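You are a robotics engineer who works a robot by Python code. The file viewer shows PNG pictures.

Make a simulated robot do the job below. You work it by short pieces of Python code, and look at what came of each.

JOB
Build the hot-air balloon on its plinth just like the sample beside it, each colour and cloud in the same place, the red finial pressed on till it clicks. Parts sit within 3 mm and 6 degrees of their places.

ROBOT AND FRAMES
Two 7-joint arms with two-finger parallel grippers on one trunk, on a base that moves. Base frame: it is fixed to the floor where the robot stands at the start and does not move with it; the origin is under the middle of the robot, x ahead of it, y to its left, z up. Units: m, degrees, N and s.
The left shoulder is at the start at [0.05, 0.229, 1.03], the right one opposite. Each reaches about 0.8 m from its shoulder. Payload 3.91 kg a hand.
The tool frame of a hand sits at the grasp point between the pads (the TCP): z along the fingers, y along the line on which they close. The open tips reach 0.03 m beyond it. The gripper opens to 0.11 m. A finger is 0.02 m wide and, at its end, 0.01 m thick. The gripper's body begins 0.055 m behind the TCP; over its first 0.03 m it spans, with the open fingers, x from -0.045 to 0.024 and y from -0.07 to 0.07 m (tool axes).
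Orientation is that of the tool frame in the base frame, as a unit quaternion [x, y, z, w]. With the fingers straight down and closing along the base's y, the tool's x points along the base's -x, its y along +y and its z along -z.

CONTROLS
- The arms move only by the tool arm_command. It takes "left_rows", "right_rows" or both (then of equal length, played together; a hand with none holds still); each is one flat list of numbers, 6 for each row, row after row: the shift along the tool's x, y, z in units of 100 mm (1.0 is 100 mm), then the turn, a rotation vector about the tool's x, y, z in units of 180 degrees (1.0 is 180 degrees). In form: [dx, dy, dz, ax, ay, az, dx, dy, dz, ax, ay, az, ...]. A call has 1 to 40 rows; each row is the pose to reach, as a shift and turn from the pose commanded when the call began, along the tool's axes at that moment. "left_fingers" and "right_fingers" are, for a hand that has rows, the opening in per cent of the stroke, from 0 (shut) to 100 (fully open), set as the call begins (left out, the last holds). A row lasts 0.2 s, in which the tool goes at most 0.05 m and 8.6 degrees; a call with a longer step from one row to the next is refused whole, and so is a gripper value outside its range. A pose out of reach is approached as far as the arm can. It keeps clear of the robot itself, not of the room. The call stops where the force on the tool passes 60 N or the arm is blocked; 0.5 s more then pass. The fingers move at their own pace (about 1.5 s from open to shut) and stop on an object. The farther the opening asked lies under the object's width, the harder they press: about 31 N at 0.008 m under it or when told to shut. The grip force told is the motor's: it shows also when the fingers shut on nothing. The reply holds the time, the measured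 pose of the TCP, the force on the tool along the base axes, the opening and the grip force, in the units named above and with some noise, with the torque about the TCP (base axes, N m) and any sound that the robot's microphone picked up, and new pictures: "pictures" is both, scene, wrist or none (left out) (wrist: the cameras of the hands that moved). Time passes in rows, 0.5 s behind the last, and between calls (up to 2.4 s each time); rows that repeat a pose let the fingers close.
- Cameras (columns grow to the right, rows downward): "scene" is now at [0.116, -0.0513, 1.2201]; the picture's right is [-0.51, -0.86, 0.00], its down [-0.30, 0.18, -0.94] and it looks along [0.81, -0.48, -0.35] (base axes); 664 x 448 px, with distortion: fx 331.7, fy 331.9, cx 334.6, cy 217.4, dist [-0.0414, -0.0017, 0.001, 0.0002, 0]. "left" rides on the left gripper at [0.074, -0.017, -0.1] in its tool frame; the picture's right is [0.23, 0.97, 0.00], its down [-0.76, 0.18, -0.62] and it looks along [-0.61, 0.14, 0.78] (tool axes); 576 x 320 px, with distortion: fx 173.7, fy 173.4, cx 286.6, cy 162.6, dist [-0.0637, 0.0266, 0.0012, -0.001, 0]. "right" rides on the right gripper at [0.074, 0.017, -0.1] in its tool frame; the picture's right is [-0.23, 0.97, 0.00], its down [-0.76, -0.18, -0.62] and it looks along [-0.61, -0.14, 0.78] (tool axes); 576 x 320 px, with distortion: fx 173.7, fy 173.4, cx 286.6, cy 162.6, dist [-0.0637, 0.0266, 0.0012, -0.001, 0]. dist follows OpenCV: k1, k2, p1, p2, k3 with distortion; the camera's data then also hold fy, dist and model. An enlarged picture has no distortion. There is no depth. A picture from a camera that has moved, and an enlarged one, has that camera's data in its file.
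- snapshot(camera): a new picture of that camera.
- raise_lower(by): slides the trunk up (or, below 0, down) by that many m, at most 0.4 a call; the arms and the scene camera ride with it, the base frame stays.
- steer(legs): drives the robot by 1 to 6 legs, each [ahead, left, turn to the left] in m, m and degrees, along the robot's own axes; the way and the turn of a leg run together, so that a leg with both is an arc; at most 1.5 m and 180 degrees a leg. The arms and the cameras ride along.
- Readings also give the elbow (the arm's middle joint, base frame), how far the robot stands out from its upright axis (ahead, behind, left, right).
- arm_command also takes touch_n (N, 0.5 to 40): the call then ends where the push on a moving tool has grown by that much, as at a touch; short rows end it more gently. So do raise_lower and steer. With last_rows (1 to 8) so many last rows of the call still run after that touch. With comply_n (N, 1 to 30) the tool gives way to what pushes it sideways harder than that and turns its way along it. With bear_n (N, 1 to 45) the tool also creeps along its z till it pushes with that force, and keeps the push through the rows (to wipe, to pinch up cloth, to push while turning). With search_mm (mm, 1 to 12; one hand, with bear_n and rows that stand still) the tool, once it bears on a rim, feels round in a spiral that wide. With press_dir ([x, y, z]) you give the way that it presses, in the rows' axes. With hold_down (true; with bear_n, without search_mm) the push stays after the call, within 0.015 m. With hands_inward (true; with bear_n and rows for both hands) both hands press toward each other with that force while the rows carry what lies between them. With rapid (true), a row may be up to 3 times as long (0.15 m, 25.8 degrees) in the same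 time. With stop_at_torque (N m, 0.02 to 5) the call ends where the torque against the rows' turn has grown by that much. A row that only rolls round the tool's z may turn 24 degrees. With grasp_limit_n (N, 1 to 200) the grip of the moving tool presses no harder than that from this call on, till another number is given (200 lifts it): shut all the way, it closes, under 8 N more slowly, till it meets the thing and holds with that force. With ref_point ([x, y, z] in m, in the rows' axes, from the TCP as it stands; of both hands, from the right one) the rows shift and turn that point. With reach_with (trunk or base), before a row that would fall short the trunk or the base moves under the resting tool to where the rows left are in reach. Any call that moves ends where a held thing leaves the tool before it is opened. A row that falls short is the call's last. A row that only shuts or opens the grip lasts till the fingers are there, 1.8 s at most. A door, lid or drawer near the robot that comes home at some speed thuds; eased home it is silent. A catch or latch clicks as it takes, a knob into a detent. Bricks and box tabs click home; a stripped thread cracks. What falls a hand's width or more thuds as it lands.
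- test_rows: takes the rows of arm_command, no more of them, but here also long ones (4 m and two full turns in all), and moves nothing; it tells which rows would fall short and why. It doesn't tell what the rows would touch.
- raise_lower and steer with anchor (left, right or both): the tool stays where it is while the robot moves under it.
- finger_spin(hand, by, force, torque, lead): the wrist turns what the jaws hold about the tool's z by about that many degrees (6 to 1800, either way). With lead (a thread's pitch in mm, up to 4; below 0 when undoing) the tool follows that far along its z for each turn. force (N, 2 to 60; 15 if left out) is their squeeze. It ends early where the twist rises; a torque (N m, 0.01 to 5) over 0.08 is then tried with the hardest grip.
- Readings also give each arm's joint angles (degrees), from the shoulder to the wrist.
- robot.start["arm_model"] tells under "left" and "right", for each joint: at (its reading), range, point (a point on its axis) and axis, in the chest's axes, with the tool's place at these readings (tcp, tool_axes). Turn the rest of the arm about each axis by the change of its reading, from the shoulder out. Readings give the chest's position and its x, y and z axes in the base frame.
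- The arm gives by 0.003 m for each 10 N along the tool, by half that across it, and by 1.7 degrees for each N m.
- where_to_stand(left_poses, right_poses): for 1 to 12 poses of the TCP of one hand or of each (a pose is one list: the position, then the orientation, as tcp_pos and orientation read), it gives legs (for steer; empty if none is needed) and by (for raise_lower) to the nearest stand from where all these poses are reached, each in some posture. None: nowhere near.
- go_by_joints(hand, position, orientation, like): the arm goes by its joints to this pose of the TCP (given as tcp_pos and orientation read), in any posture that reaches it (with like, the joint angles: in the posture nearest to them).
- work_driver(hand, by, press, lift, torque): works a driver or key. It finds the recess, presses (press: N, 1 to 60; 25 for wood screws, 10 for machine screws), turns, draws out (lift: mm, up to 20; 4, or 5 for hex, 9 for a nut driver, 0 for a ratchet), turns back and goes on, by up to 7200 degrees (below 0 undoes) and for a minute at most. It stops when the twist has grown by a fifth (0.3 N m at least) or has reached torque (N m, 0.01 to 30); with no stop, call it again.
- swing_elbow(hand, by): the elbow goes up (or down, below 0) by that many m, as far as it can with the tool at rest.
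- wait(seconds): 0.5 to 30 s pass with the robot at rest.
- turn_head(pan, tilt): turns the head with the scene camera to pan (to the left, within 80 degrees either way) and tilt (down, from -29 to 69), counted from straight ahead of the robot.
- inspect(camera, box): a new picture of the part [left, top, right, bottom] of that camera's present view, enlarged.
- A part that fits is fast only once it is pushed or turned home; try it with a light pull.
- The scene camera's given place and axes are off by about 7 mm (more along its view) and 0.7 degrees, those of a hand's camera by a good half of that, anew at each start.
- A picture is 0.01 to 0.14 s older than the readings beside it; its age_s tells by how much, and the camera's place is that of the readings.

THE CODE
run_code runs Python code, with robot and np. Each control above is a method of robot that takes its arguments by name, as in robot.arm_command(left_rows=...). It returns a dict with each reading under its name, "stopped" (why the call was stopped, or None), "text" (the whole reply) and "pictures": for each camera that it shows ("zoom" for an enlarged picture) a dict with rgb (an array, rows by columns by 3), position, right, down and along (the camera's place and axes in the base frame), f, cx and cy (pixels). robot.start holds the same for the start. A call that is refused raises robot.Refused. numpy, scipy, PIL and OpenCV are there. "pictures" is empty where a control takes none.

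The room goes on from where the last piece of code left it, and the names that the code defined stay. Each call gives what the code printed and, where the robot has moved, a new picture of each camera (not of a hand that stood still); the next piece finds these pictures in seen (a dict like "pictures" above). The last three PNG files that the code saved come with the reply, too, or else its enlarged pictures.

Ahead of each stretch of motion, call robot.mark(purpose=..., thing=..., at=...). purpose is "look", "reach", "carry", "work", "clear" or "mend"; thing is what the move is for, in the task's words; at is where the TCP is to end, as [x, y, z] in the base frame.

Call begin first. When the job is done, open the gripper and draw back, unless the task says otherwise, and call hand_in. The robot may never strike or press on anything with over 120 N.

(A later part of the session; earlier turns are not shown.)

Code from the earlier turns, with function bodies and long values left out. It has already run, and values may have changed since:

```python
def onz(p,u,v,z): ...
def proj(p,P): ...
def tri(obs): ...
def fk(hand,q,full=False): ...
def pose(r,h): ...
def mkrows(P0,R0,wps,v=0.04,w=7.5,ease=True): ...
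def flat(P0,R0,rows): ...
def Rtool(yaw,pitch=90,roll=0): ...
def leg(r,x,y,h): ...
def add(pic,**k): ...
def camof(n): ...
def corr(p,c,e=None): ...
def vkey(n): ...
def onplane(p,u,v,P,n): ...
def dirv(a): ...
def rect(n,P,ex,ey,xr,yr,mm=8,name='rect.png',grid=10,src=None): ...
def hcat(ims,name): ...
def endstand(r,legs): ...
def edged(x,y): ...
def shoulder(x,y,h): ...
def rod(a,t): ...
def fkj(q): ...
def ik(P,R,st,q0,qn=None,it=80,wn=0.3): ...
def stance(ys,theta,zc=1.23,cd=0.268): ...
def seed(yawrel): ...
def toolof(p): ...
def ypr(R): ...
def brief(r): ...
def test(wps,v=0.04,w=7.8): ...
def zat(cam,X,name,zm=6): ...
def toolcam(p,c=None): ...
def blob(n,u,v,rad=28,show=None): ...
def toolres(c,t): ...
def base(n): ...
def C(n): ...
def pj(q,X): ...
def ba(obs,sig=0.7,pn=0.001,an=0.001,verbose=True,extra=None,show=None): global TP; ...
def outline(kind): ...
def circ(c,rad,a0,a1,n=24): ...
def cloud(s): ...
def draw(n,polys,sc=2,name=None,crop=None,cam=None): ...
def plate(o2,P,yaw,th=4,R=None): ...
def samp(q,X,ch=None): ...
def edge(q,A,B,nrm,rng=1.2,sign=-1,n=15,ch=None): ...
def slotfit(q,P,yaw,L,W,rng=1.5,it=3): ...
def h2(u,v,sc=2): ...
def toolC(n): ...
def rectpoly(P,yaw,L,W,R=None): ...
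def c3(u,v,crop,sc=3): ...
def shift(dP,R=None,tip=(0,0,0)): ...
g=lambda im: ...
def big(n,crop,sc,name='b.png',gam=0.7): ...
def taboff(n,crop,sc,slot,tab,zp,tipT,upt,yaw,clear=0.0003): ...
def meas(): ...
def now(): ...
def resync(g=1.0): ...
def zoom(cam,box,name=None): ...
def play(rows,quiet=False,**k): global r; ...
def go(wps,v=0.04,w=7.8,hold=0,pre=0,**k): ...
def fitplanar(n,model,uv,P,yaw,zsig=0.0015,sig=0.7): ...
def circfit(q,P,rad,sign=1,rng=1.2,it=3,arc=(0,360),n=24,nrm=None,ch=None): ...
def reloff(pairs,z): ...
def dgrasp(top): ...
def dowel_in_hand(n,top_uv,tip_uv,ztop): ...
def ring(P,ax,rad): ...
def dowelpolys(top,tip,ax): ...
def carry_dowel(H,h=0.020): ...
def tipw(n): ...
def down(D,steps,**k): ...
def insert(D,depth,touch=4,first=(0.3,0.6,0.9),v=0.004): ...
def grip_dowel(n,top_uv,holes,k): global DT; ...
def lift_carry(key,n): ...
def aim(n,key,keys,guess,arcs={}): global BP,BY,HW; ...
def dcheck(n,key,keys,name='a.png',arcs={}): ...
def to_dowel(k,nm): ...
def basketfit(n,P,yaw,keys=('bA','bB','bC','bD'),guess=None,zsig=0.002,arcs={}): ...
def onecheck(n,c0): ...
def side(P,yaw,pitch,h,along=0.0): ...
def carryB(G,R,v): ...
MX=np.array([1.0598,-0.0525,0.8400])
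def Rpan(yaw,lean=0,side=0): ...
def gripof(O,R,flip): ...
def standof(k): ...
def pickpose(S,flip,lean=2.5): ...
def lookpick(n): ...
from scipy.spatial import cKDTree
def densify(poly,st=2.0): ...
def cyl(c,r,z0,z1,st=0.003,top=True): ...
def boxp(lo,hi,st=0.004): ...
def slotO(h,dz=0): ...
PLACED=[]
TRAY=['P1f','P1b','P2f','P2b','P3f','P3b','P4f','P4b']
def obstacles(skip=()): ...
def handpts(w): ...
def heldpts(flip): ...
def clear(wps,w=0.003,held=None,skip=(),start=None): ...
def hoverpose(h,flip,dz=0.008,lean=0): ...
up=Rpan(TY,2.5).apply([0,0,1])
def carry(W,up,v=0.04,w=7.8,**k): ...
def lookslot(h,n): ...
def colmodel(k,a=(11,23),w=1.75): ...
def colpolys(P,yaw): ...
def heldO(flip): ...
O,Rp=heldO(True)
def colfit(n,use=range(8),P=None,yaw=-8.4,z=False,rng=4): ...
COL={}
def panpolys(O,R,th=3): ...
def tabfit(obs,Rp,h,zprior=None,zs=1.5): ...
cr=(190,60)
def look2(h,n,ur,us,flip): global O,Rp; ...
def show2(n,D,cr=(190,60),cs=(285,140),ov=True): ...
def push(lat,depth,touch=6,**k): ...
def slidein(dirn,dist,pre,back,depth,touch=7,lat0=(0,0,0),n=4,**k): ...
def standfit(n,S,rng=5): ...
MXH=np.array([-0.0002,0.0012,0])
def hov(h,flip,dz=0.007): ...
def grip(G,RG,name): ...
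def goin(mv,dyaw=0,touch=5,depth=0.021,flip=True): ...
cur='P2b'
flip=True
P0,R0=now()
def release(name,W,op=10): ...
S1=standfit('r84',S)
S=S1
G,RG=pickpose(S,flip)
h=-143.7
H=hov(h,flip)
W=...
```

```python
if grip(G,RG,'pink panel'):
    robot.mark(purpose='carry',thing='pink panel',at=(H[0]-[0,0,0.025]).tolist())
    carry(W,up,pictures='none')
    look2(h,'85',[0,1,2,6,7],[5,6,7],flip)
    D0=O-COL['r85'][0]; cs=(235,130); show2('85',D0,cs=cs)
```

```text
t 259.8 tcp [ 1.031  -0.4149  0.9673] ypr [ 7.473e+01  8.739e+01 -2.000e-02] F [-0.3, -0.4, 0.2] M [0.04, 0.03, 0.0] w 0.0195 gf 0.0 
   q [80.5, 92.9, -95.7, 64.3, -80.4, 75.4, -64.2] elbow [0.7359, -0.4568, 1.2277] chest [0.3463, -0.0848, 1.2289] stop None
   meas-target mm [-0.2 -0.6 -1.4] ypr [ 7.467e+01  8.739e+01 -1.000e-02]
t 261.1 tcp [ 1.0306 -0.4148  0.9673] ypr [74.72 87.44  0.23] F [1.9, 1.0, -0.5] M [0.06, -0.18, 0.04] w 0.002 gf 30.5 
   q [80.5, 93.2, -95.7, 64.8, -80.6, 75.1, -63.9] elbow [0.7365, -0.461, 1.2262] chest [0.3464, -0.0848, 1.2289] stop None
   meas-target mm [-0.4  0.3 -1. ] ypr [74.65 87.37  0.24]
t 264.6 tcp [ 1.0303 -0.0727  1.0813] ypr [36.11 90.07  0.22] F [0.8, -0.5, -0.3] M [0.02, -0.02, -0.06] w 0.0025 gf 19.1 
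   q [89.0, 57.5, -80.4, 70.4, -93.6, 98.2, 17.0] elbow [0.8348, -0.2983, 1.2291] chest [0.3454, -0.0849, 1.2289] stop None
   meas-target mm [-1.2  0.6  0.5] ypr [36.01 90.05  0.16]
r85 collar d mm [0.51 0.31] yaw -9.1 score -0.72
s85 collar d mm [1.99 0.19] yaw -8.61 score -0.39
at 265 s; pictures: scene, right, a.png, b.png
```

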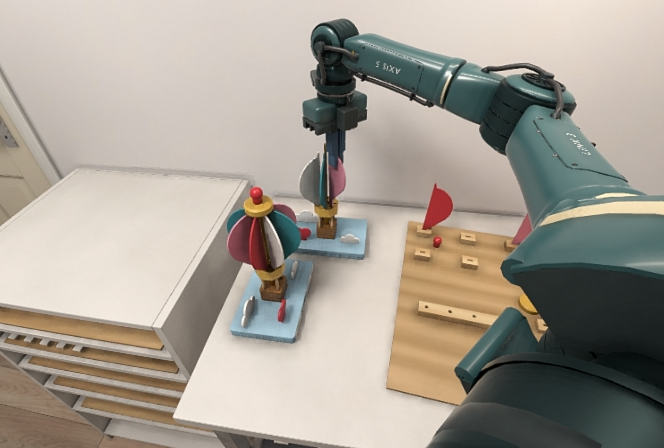

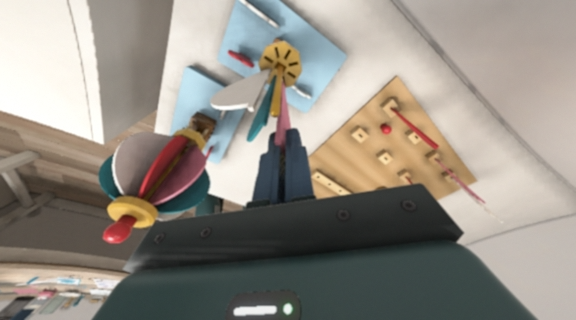

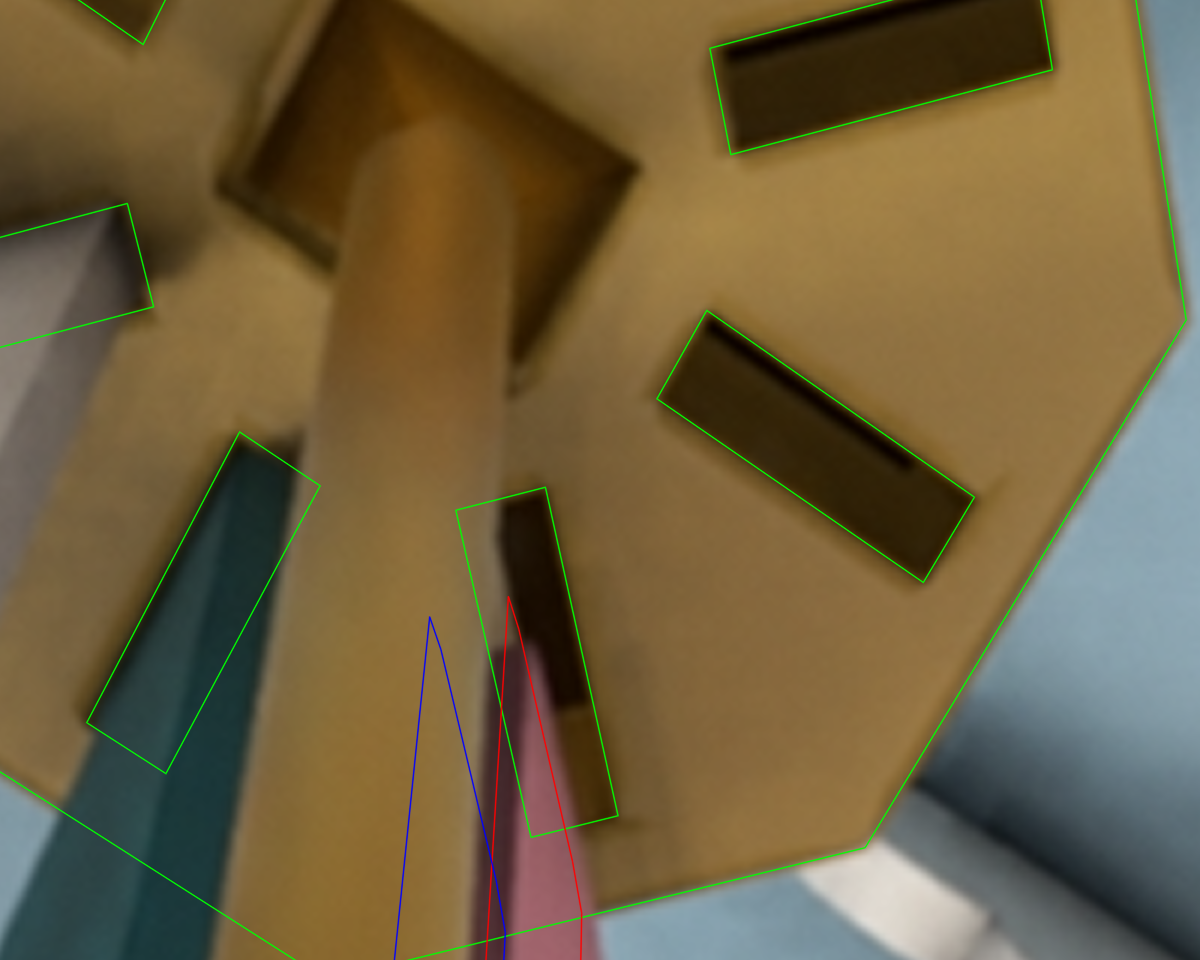

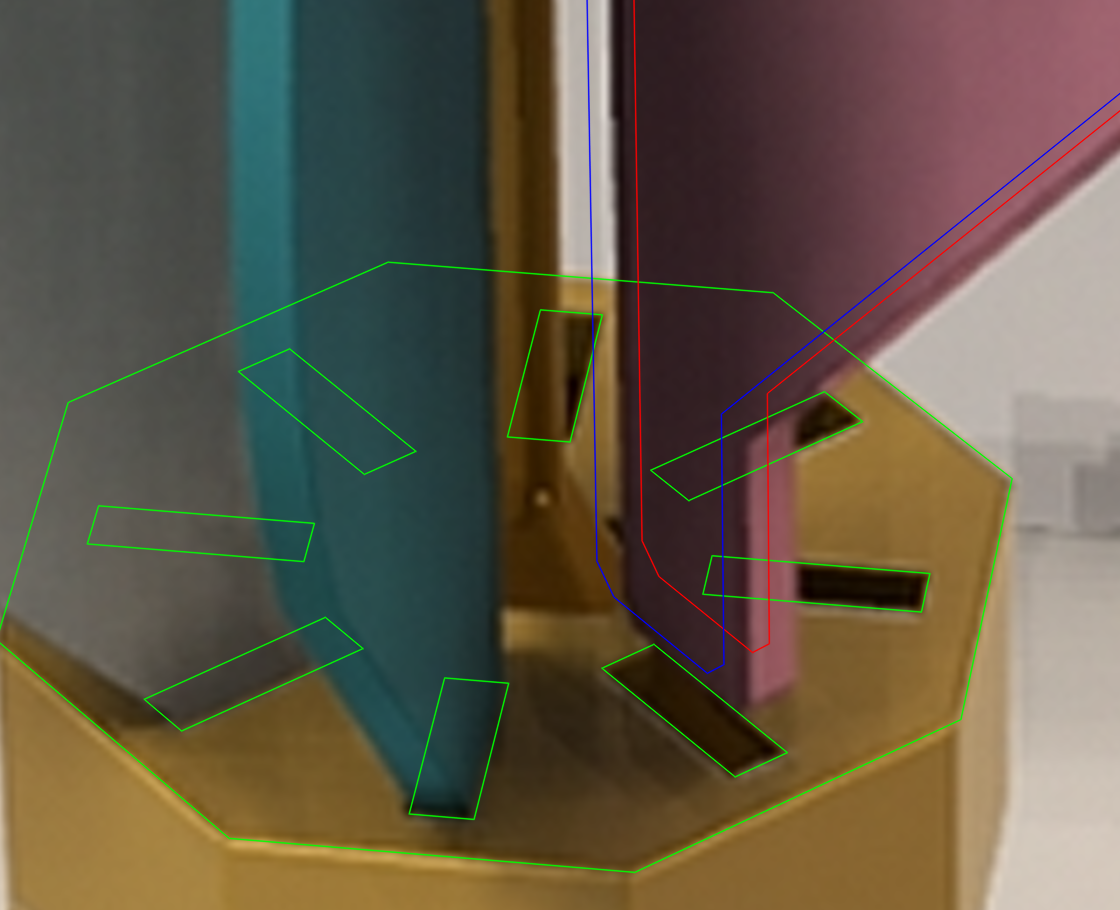

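```python
obs=[('s85',(11.4,-1.5,1.5),c3(751,703,cs,7)),('s85',(11.4,1.5,1.5),c3(797,684,cs,7)),('s85',(11.4,-1.5,18),c3(749,440,cs,7)),('s85',(0,-1.5,1.5),c3(625,602,cs,7)),
('r85',(0,1.5,1.5),c3(534,640,cr,6))]
D,mv=tabfit(obs,Rp,h); show2('85',D,cs=cs); print((D-D0)*1000, Rp.inv().apply(D-D0)*1000)
```

```text
tab centre off: radial 3.17 left -1.08 height 5.81 res [ 0.2 -0.4  0.1 -0.8  0.2  2.2 -0.1 -1.  -0.3 -0.1]
[-1.34195594 -1.49393267 -1.43852676] [ 1.96465258  0.41197111 -1.43960406]
at 265 s; pictures: a.png, b.png
```

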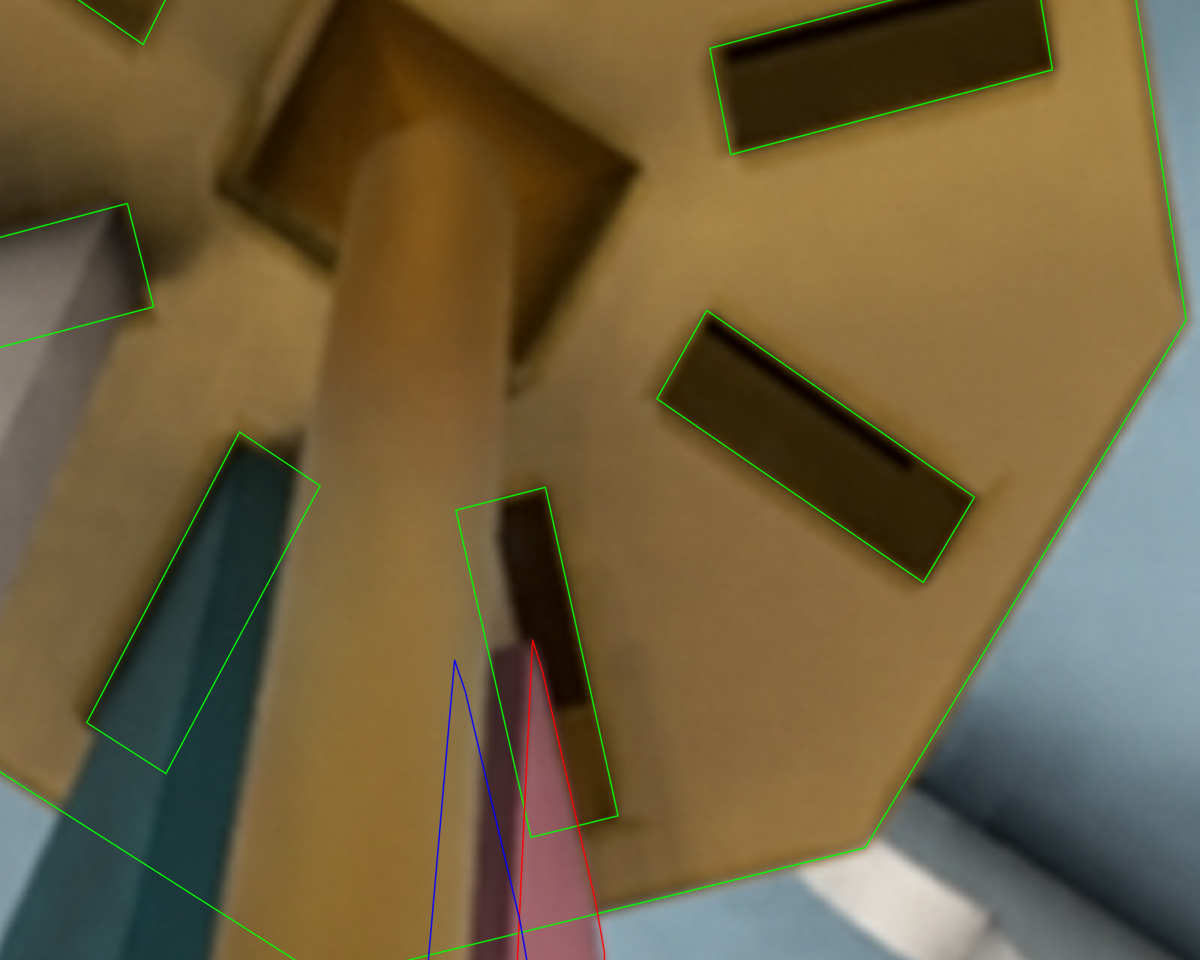

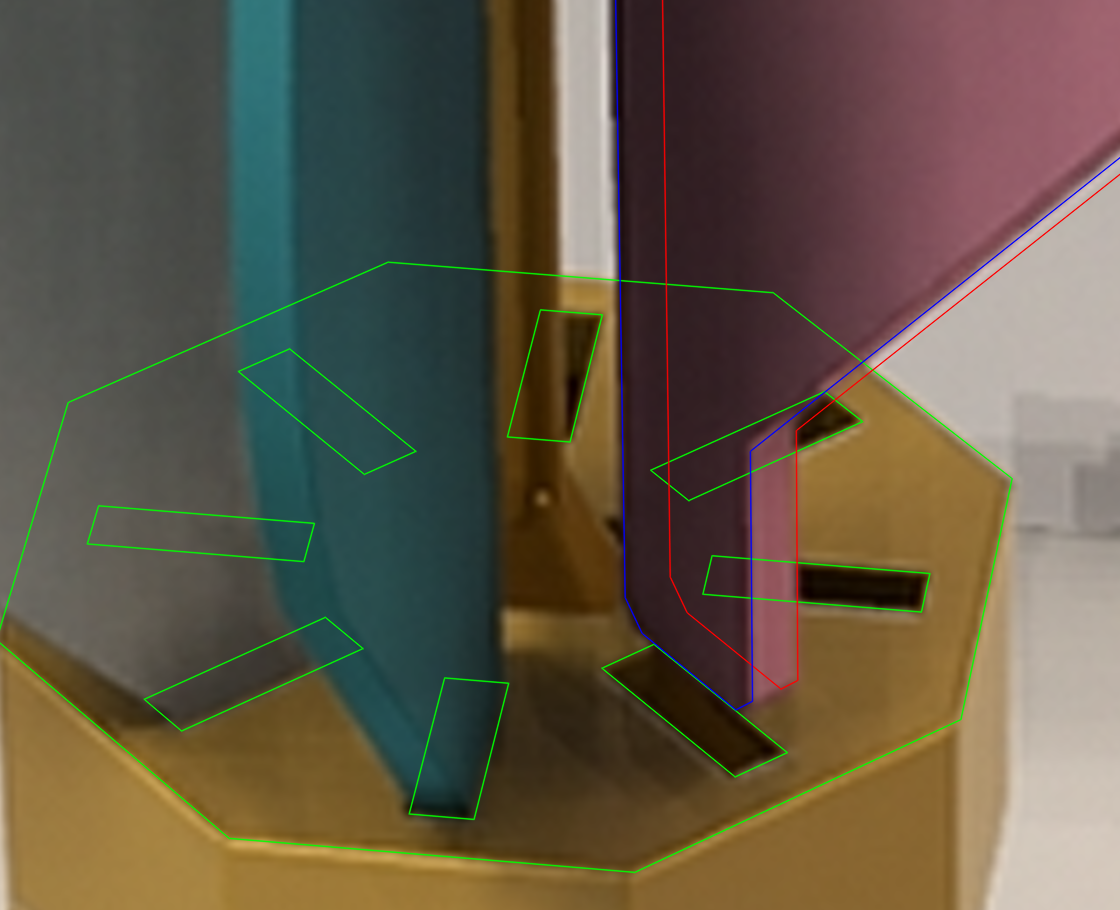

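```python
dp=goin(mv*[0.9,0.9,1],0)
look2(h,'86',[0,1,2,6,7],[6,7],flip); show2('86',np.r_[(0.0113*dirv(h-0.3))[:2],-min(dp,18)*1e-3],cs=(235,150))
```

```text
t 266.6 tcp [ 1.0317 -0.0734  1.0751] ypr [36.11 90.07  0.22] F [0.0, -0.3, 1.4] M [-0.02, 0.05, -0.02] w 0.0025 gf 19.2 
   q [88.3, 57.3, -80.4, 69.8, -93.8, 97.6, 16.7] elbow [0.8332, -0.2943, 1.2274] chest [0.3452, -0.0848, 1.2289] stop stopped in row 8 (right hand): the force on the tool changed by as much as was asked; the commanded pose now lies on the row's line, as far along as the tool got
   > stopped in row 8 (right hand): the force on the tool changed by as much as was asked; the commanded pose now lies on the row's line, as far along as the tool got
   meas-target mm [-1.4 -1.6 20.8] ypr [36.05 90.08  0.2 ]
   went [ 2.1 -1.  -6.3] past the mouth 0.5
r86 collar d mm [ 0.38 -0.73] yaw -9.3 score -0.67
s86 collar d mm [ 3.77 -0.09] yaw -13.63 score -0.26
at 267 s; pictures: scene, right, a.png, b.png
```

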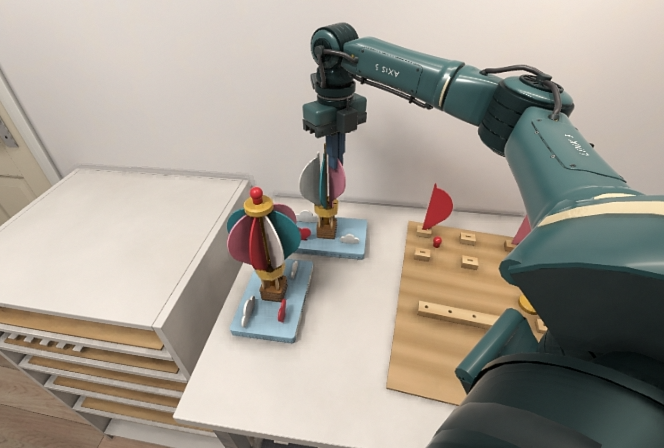

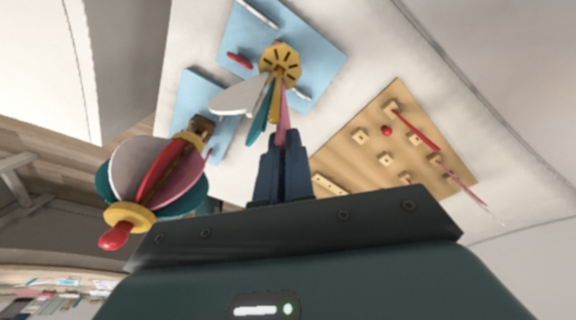

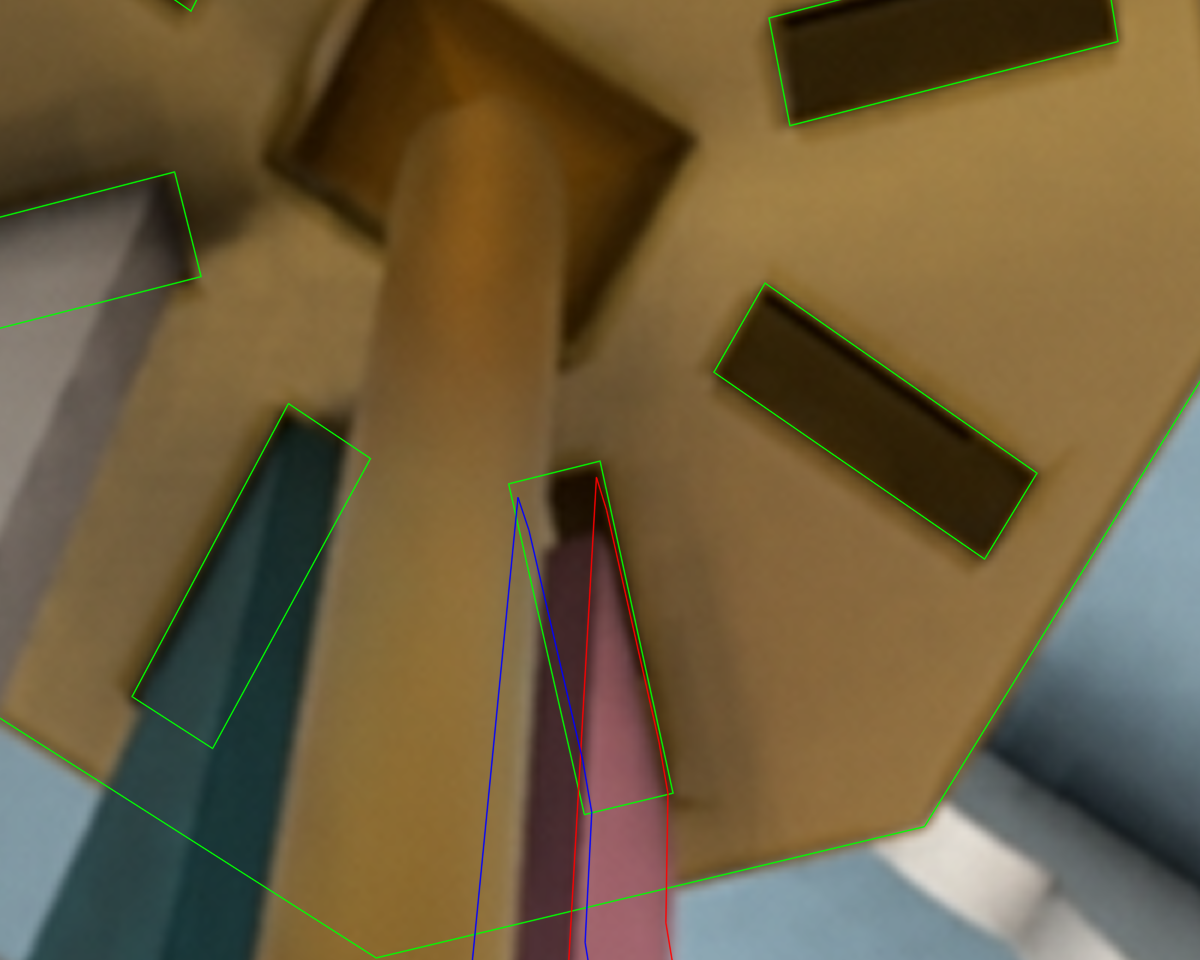

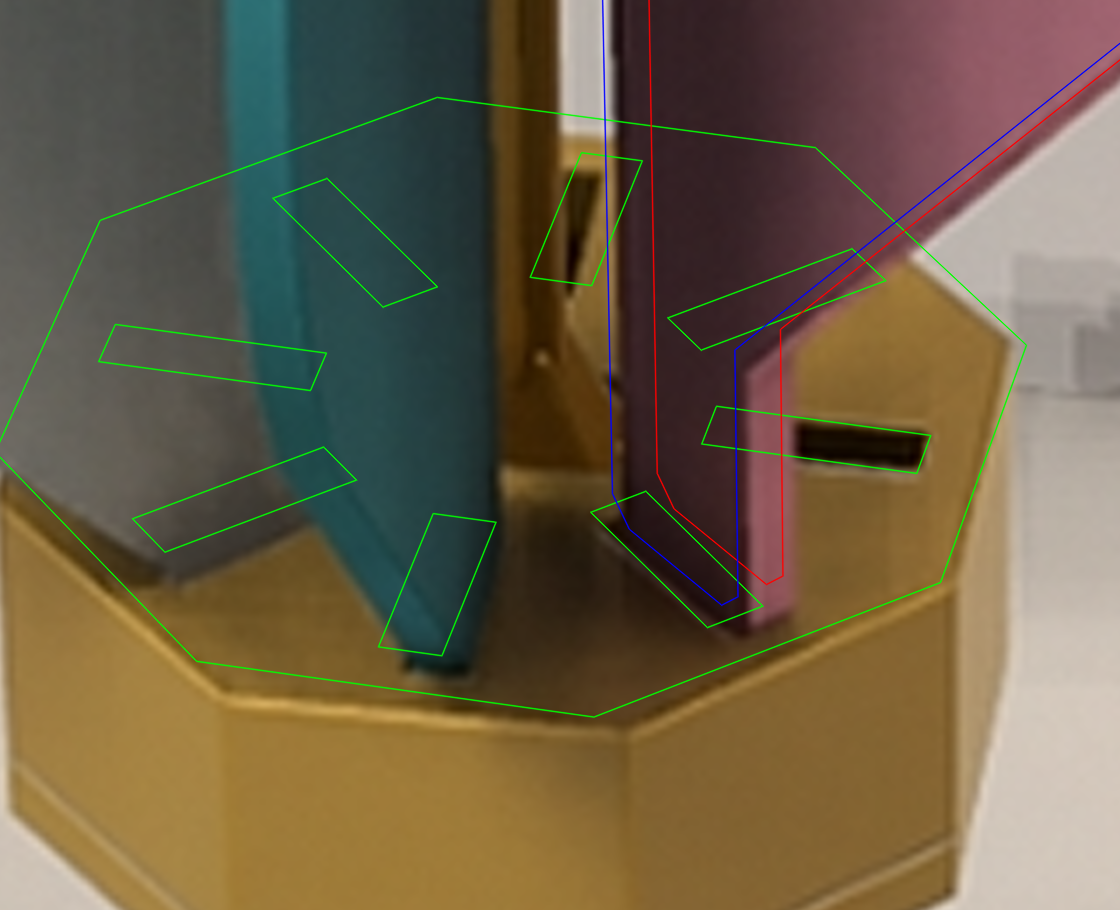

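```python
def feelin(h,rad,side,dist=0.0024,pre=0.0008,back=0.001,depth=0.0215,touch=7,bias=0.0003):
    """rad: radial move needed; side: +1 slide to the panel's left, -1 to its right"""
    P0,R0=now(); er=dirv(h); el=dirv(h+90)*side; rows=[]; A=P0+rad*er-bias*el
    if abs(rad)>0.0008: rows+=[(P0+0.6*(A-P0),R0),(A,R0)]
    n=4
    for i in range(1,n+1): rows.append((A+el*(dist+bias)*i/n-[0,0,pre*min(1,0.5+0.5*i/n)],R0))
    z=pre; i=0
    while z<depth:
        i+=1; z=min(depth,z+(0.001 if i==1 else 0.002 if i==2 else 0.004)); rows.append((A+el*(dist+bias-back*min(1,max(0,i-1)/2))-[0,0,z],R0))
    z0=meas()[0]; play(rows,touch_n=touch,pictures='none'); w=(meas()[0]-z0)*1000; print('   went',w.round(1)); return -w[2]
dp=feelin(h,-0.0024,+1,dist=0.002)
look2(h,'87',[0,1,2,6,7],[6,7],flip); COL['s87']=COL['s85']; show2('87',np.r_[(0.0113*dirv(h-0.3))[:2],-min(dp,18)*1e-3],cs=(235,150))
```

```text
t 270.1 tcp [ 1.0345 -0.0715  1.0559] ypr [3.611e+01 9.025e+01 4.000e-02] F [-0.8, -0.5, 2.9] M [-0.02, 0.06, 0.0] w 0.0025 gf 19.3 
   q [86.4, 56.9, -80.7, 68.9, -94.1, 95.4, 16.1] elbow [0.8352, -0.2927, 1.2218] chest [0.345, -0.0849, 1.2289] stop stopped in row 13 (right hand): the force on the tool changed by as much as was asked; the commanded pose now lies on the row's line, as far along as the tool got
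   > stopped in row 13 (right hand): the force on the tool changed by as much as was asked; the commanded pose now lies on the row's line, as far along as the tool got
   meas-target mm [0.5 1.1 2.9] ypr [3.610e+01 9.023e+01 4.000e-02]
   went [  3.    1.7 -18.6]
r87 collar d mm [0.79 0.12] yaw -8.74 score -0.59
s87 collar d mm [14.01  5.33] yaw -22.87 score -0.13
at 270 s; pictures: scene, right, a.png, b.png
```

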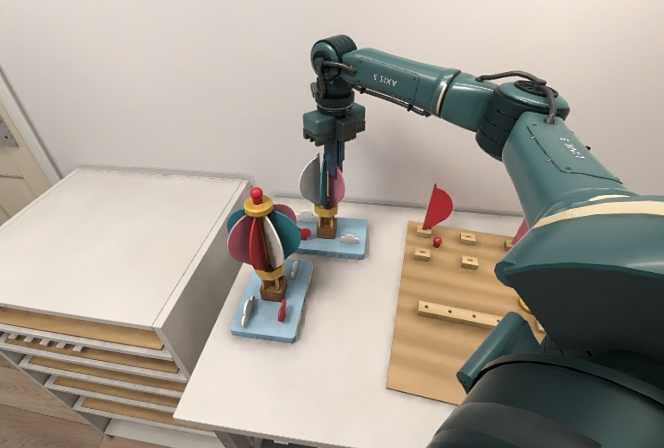

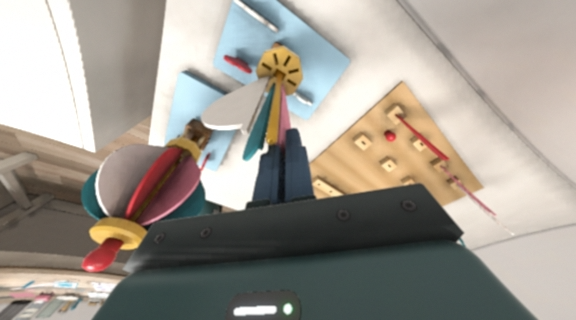

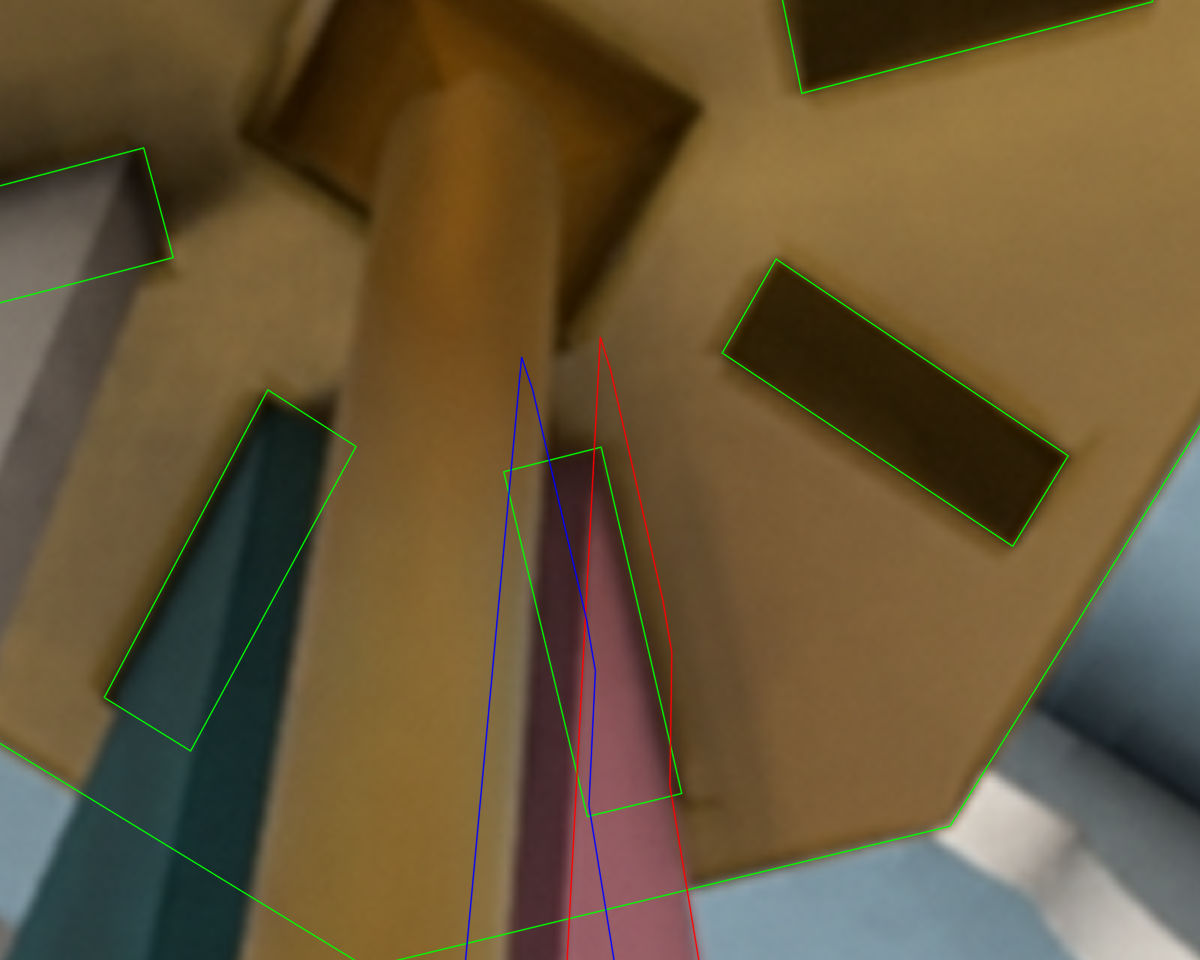

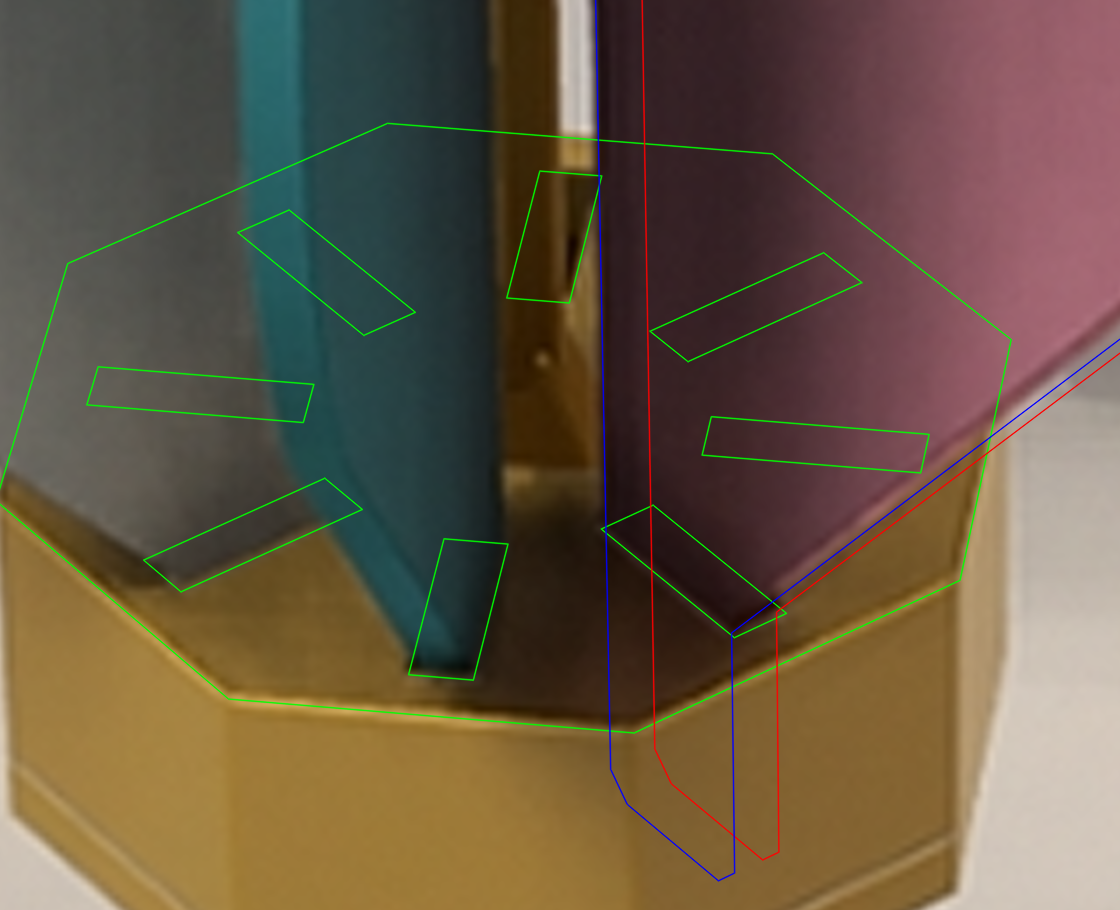

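```python
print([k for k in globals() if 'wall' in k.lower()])
p=zoom('scene',[0,60,332,284],'s88'); big('s88',(0,0,664,448),2,'a.png')
p=zoom('scene',[240,120,572,344],'s89'); big('s89',(0,0,664,448),2,'b.png')
```

```text
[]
at 270 s; pictures: a.png, b.png
```

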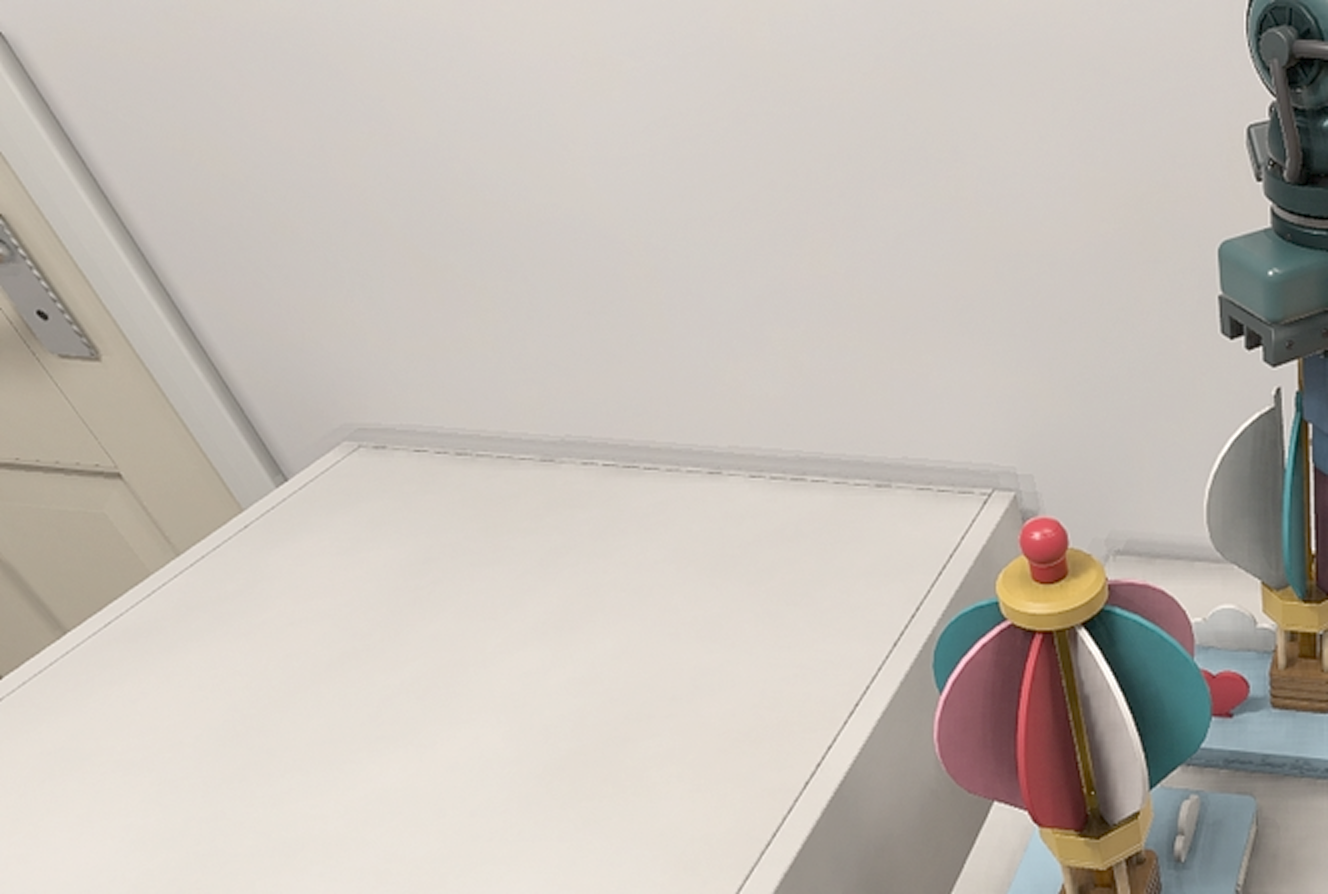

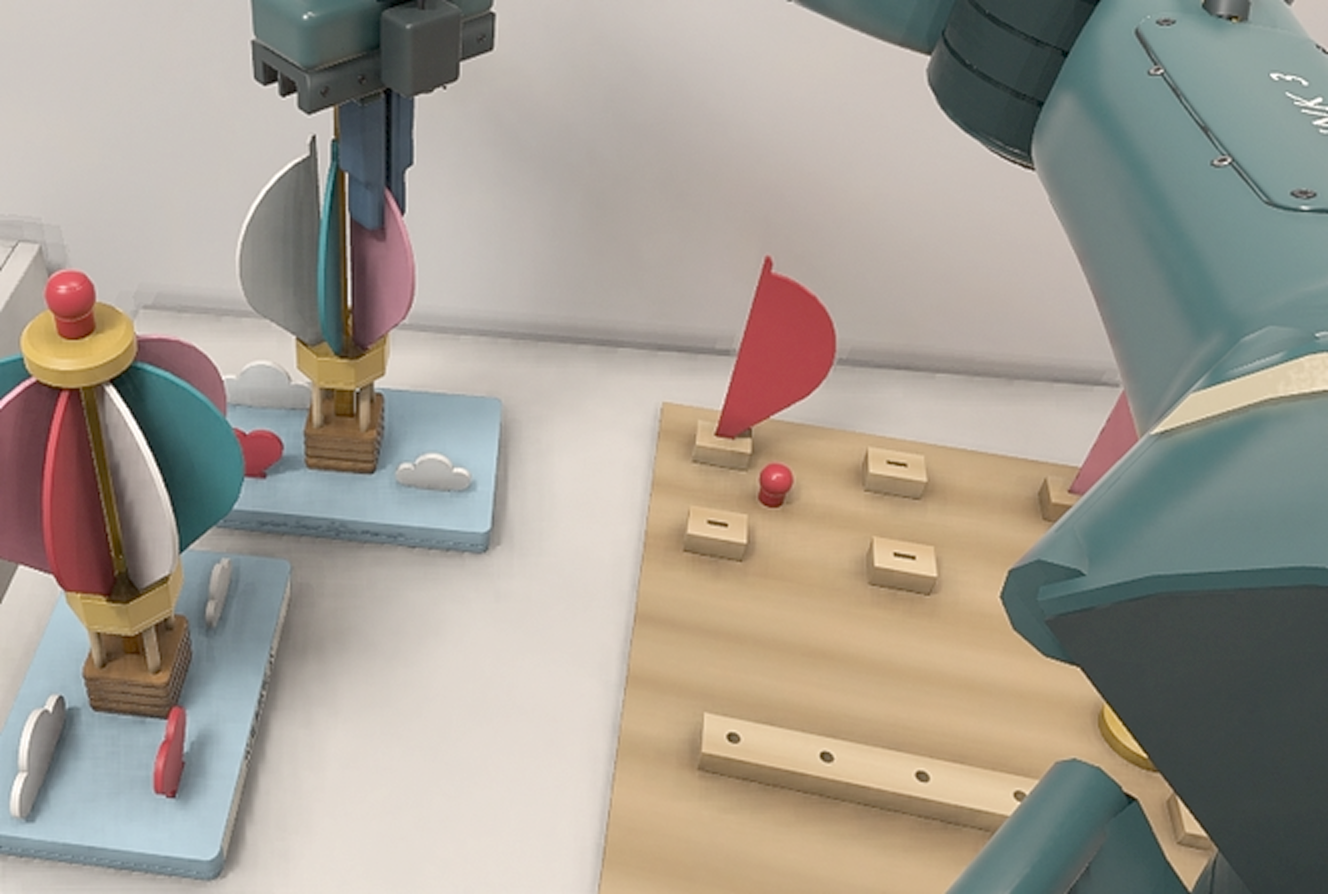

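```python
q=C('s89')
E=np.array([onz(q,*h2(u,v),0.823) for u,v in [(142,310),(450,335),(620,349),(900,370),(1100,385)]]); print(E.round(4))
n=dirv(np.degrees(np.arctan2(*(E[-1]-E[0])[1::-1]))+90); print(np.degrees(np.arctan2(n[1],n[0])),((E-MX)@n).round(4))
E2=np.array([onz(q,*h2(u,v),0.823) for u,v in [(145,285),(450,313),(620,327),(900,350),(1100,368)]]); print(((E2-MX)@n).round(4))
q=C('r84'); 
for u,v in [(820,100),(860,600)]: print(onz(q,*h2(u,v),0.823))
q=C('s88'); print([onz(q,*h2(u,v),0.823).round(3) for u,v in [(1108,560)]])
```

```text
[[ 1.2342  0.0996  0.823 ]
 [ 1.1998 -0.1273  0.823 ]
 [ 1.1813 -0.2477  0.823 ]
 [ 1.1542 -0.4396  0.823 ]
 [ 1.1355 -0.5719  0.823 ]]
-8.358381584855893 [0.1504 0.1494 0.1486 0.1497 0.1504]
[0.1821 0.1762 0.175  0.1732 0.1701]
[ 1.08913311 -0.39245677  0.823     ]
[ 1.05302195 -0.50465744  0.823     ]
[array([1.228, 0.103, 0.823])]
at 270 s; pictures: none, as the robot has not moved
```

```python
TRAY.remove('P2b'); PLACED.append(-143.7)
_obs0=obstacles
_w=np.array([MX+0.16*dirv(-8.4)+a*dirv(81.6)+[0,0,z] for a in np.arange(-0.7,0.2,0.008) for z in np.arange(0.0,0.5,0.008)]); _wt=cKDTree(_w)
def obstacles(skip=()):
    o=_obs0(skip); o['wall']=_wt; return o
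cur='P1b'; flip=False; S=standof(cur)+[0,0.0005,0]; G,RG=pickpose(S,flip); print(G,ypr(RG))
P0,R0=now()
W=[(P0+[0,0,0.045],R0),(P0+[0,-0.025,0.056],Rtool(25,90)),(np.array([1.043,-0.18,1.10]),Rtool(-25,90)),(np.array([1.054,-0.28,1.06]),Rtool(-82,91.5)),(G+0.06*up+[0,0.003,0],Rtool(-102,92.5)),(G+0.04*up,RG)]
clear(W[:1],w=0.011); clear(W[1:],w=0.02,start=W[0])
def arc(a,r,z,yaw): return (np.array([*(MX+MXH+r*dirv(a))[:2],z]),Rtool(yaw,90))
h=81.3; H=hov(h,flip)
W2=[(np.array([1.062,-0.29,1.04]),Rtool(-95,91.5)),(np.array([1.068,-0.19,1.085]),Rtool(-55,90)),arc(-65,0.055,1.092,-15),arc(-35,0.04,1.092,5),arc(-8,0.036,1.092,22),arc(20,0.038,1.092,42),arc(48,0.042,1.092,62),arc(72,0.041,1.09,77),H]
clear([(G+0.024*up,RG)]+W2,held=heldpts(flip),skip=[cur],start=(G,RG)); test(W+[(G,RG),(G+0.024*up,RG)]+W2+[(H[0]-[0,0,0.025],H[1])])
```

```text
[ 1.05925025 -0.31440693  0.96877994] [-105.3   92.5    0. ]
clear mm: {'hand-mast': (np.float64(18.4), 0.0), 'hand-slot126': (np.float64(20.6), 0.0), 'hand-slot171': (np.float64(4.6), 0.33), 'hand-slot-143': (np.float64(5.2), 0.33)}
clear mm: {'hand-mast': (np.float64(22.2), 0.0), 'hand-slot126': (np.float64(25.8), 0.0), 'hand-slot171': (np.float64(15.6), 0.0), 'hand-slot-143': (np.float64(13.1), 0.0), 'hand-P1b': (np.float64(13.7), 0.98)}
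clear mm: {'hand-wall': (np.float64(14.9), 0.67), 'hand-mast': (np.float64(18.7), 0.67), 'hand-slot-143': (np.float64(32.6), 0.59), 'hand-slot171': (np.float64(27.3), 0.99), 'hand-slot126': (np.float64(10.9), 0.99), 'held-collar': (np.float64(7.0), 0.99), 'held-slot-143': (np.float64(23.0), 0.99), 'held-mast': (np.float64(10.3), 0.99), 'held-slot171': (np.float64(17.5), 0.99), 'held-slot126': (np.float64(9.4), 0.99)}
40 every row is in reach
at 270 s; pictures: scene
```

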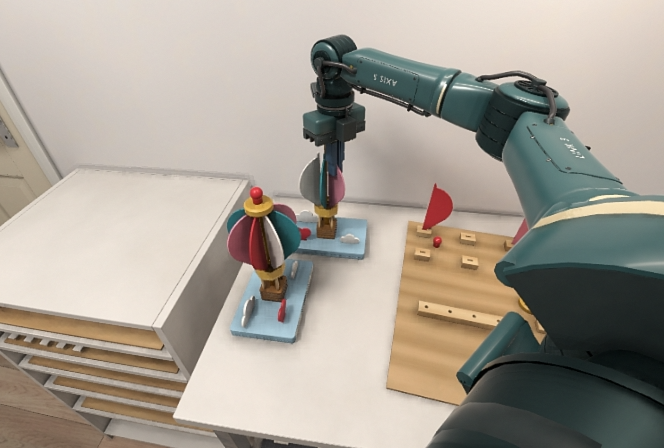

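```python
release('pink panel',W)
robot.mark(purpose='reach',thing='red panel',at=G.tolist())
go(W[1:],right_fingers=18,pictures='none')
zat('right',S+[0,0,0.07],'r90',3.5); S1=standfit('r90',S)
p=zat('scene',MX+[0,0,0.16],'s90',3.5); big('s90',(150,0,520,448),2,'b.png')
```

```text
t 271.9 tcp [ 1.0361 -0.0714  1.0998] ypr [3.611e+01 9.025e+01 4.000e-02] F [0.0, -0.4, -0.7] M [0.01, 0.03, -0.02] w 0.0112 gf 0.0 
   q [90.8, 56.1, -79.3, 67.6, -94.0, 100.8, 15.7] elbow [0.8402, -0.2913, 1.2344] chest [0.3455, -0.0848, 1.2289] stop None
   meas-target mm [ 0.9  0.5 -2. ] ypr [3.60e+01 9.02e+01 2.00e-02]
t 276.3 tcp [ 1.0615 -0.3137  1.0065] ypr [-1.0536e+02  9.2520e+01  9.0000e-02] F [0.4, -0.1, -0.4] M [0.0, 0.01, -0.01] w 0.0191 gf 0.1 
   q [74.2, 83.0, -77.8, 65.6, -88.2, 84.5, 128.1] elbow [0.772, -0.424, 1.218] chest [0.3455, -0.0848, 1.229] stop None
   meas-target mm [ 2.4  2.1 -2. ] ypr [-1.0532e+02  9.2540e+01  1.0000e-01]
stand d [-0.84 -1.41 -0.96] -0.48
at 276 s; pictures: scene, right, a.png, b.png
```

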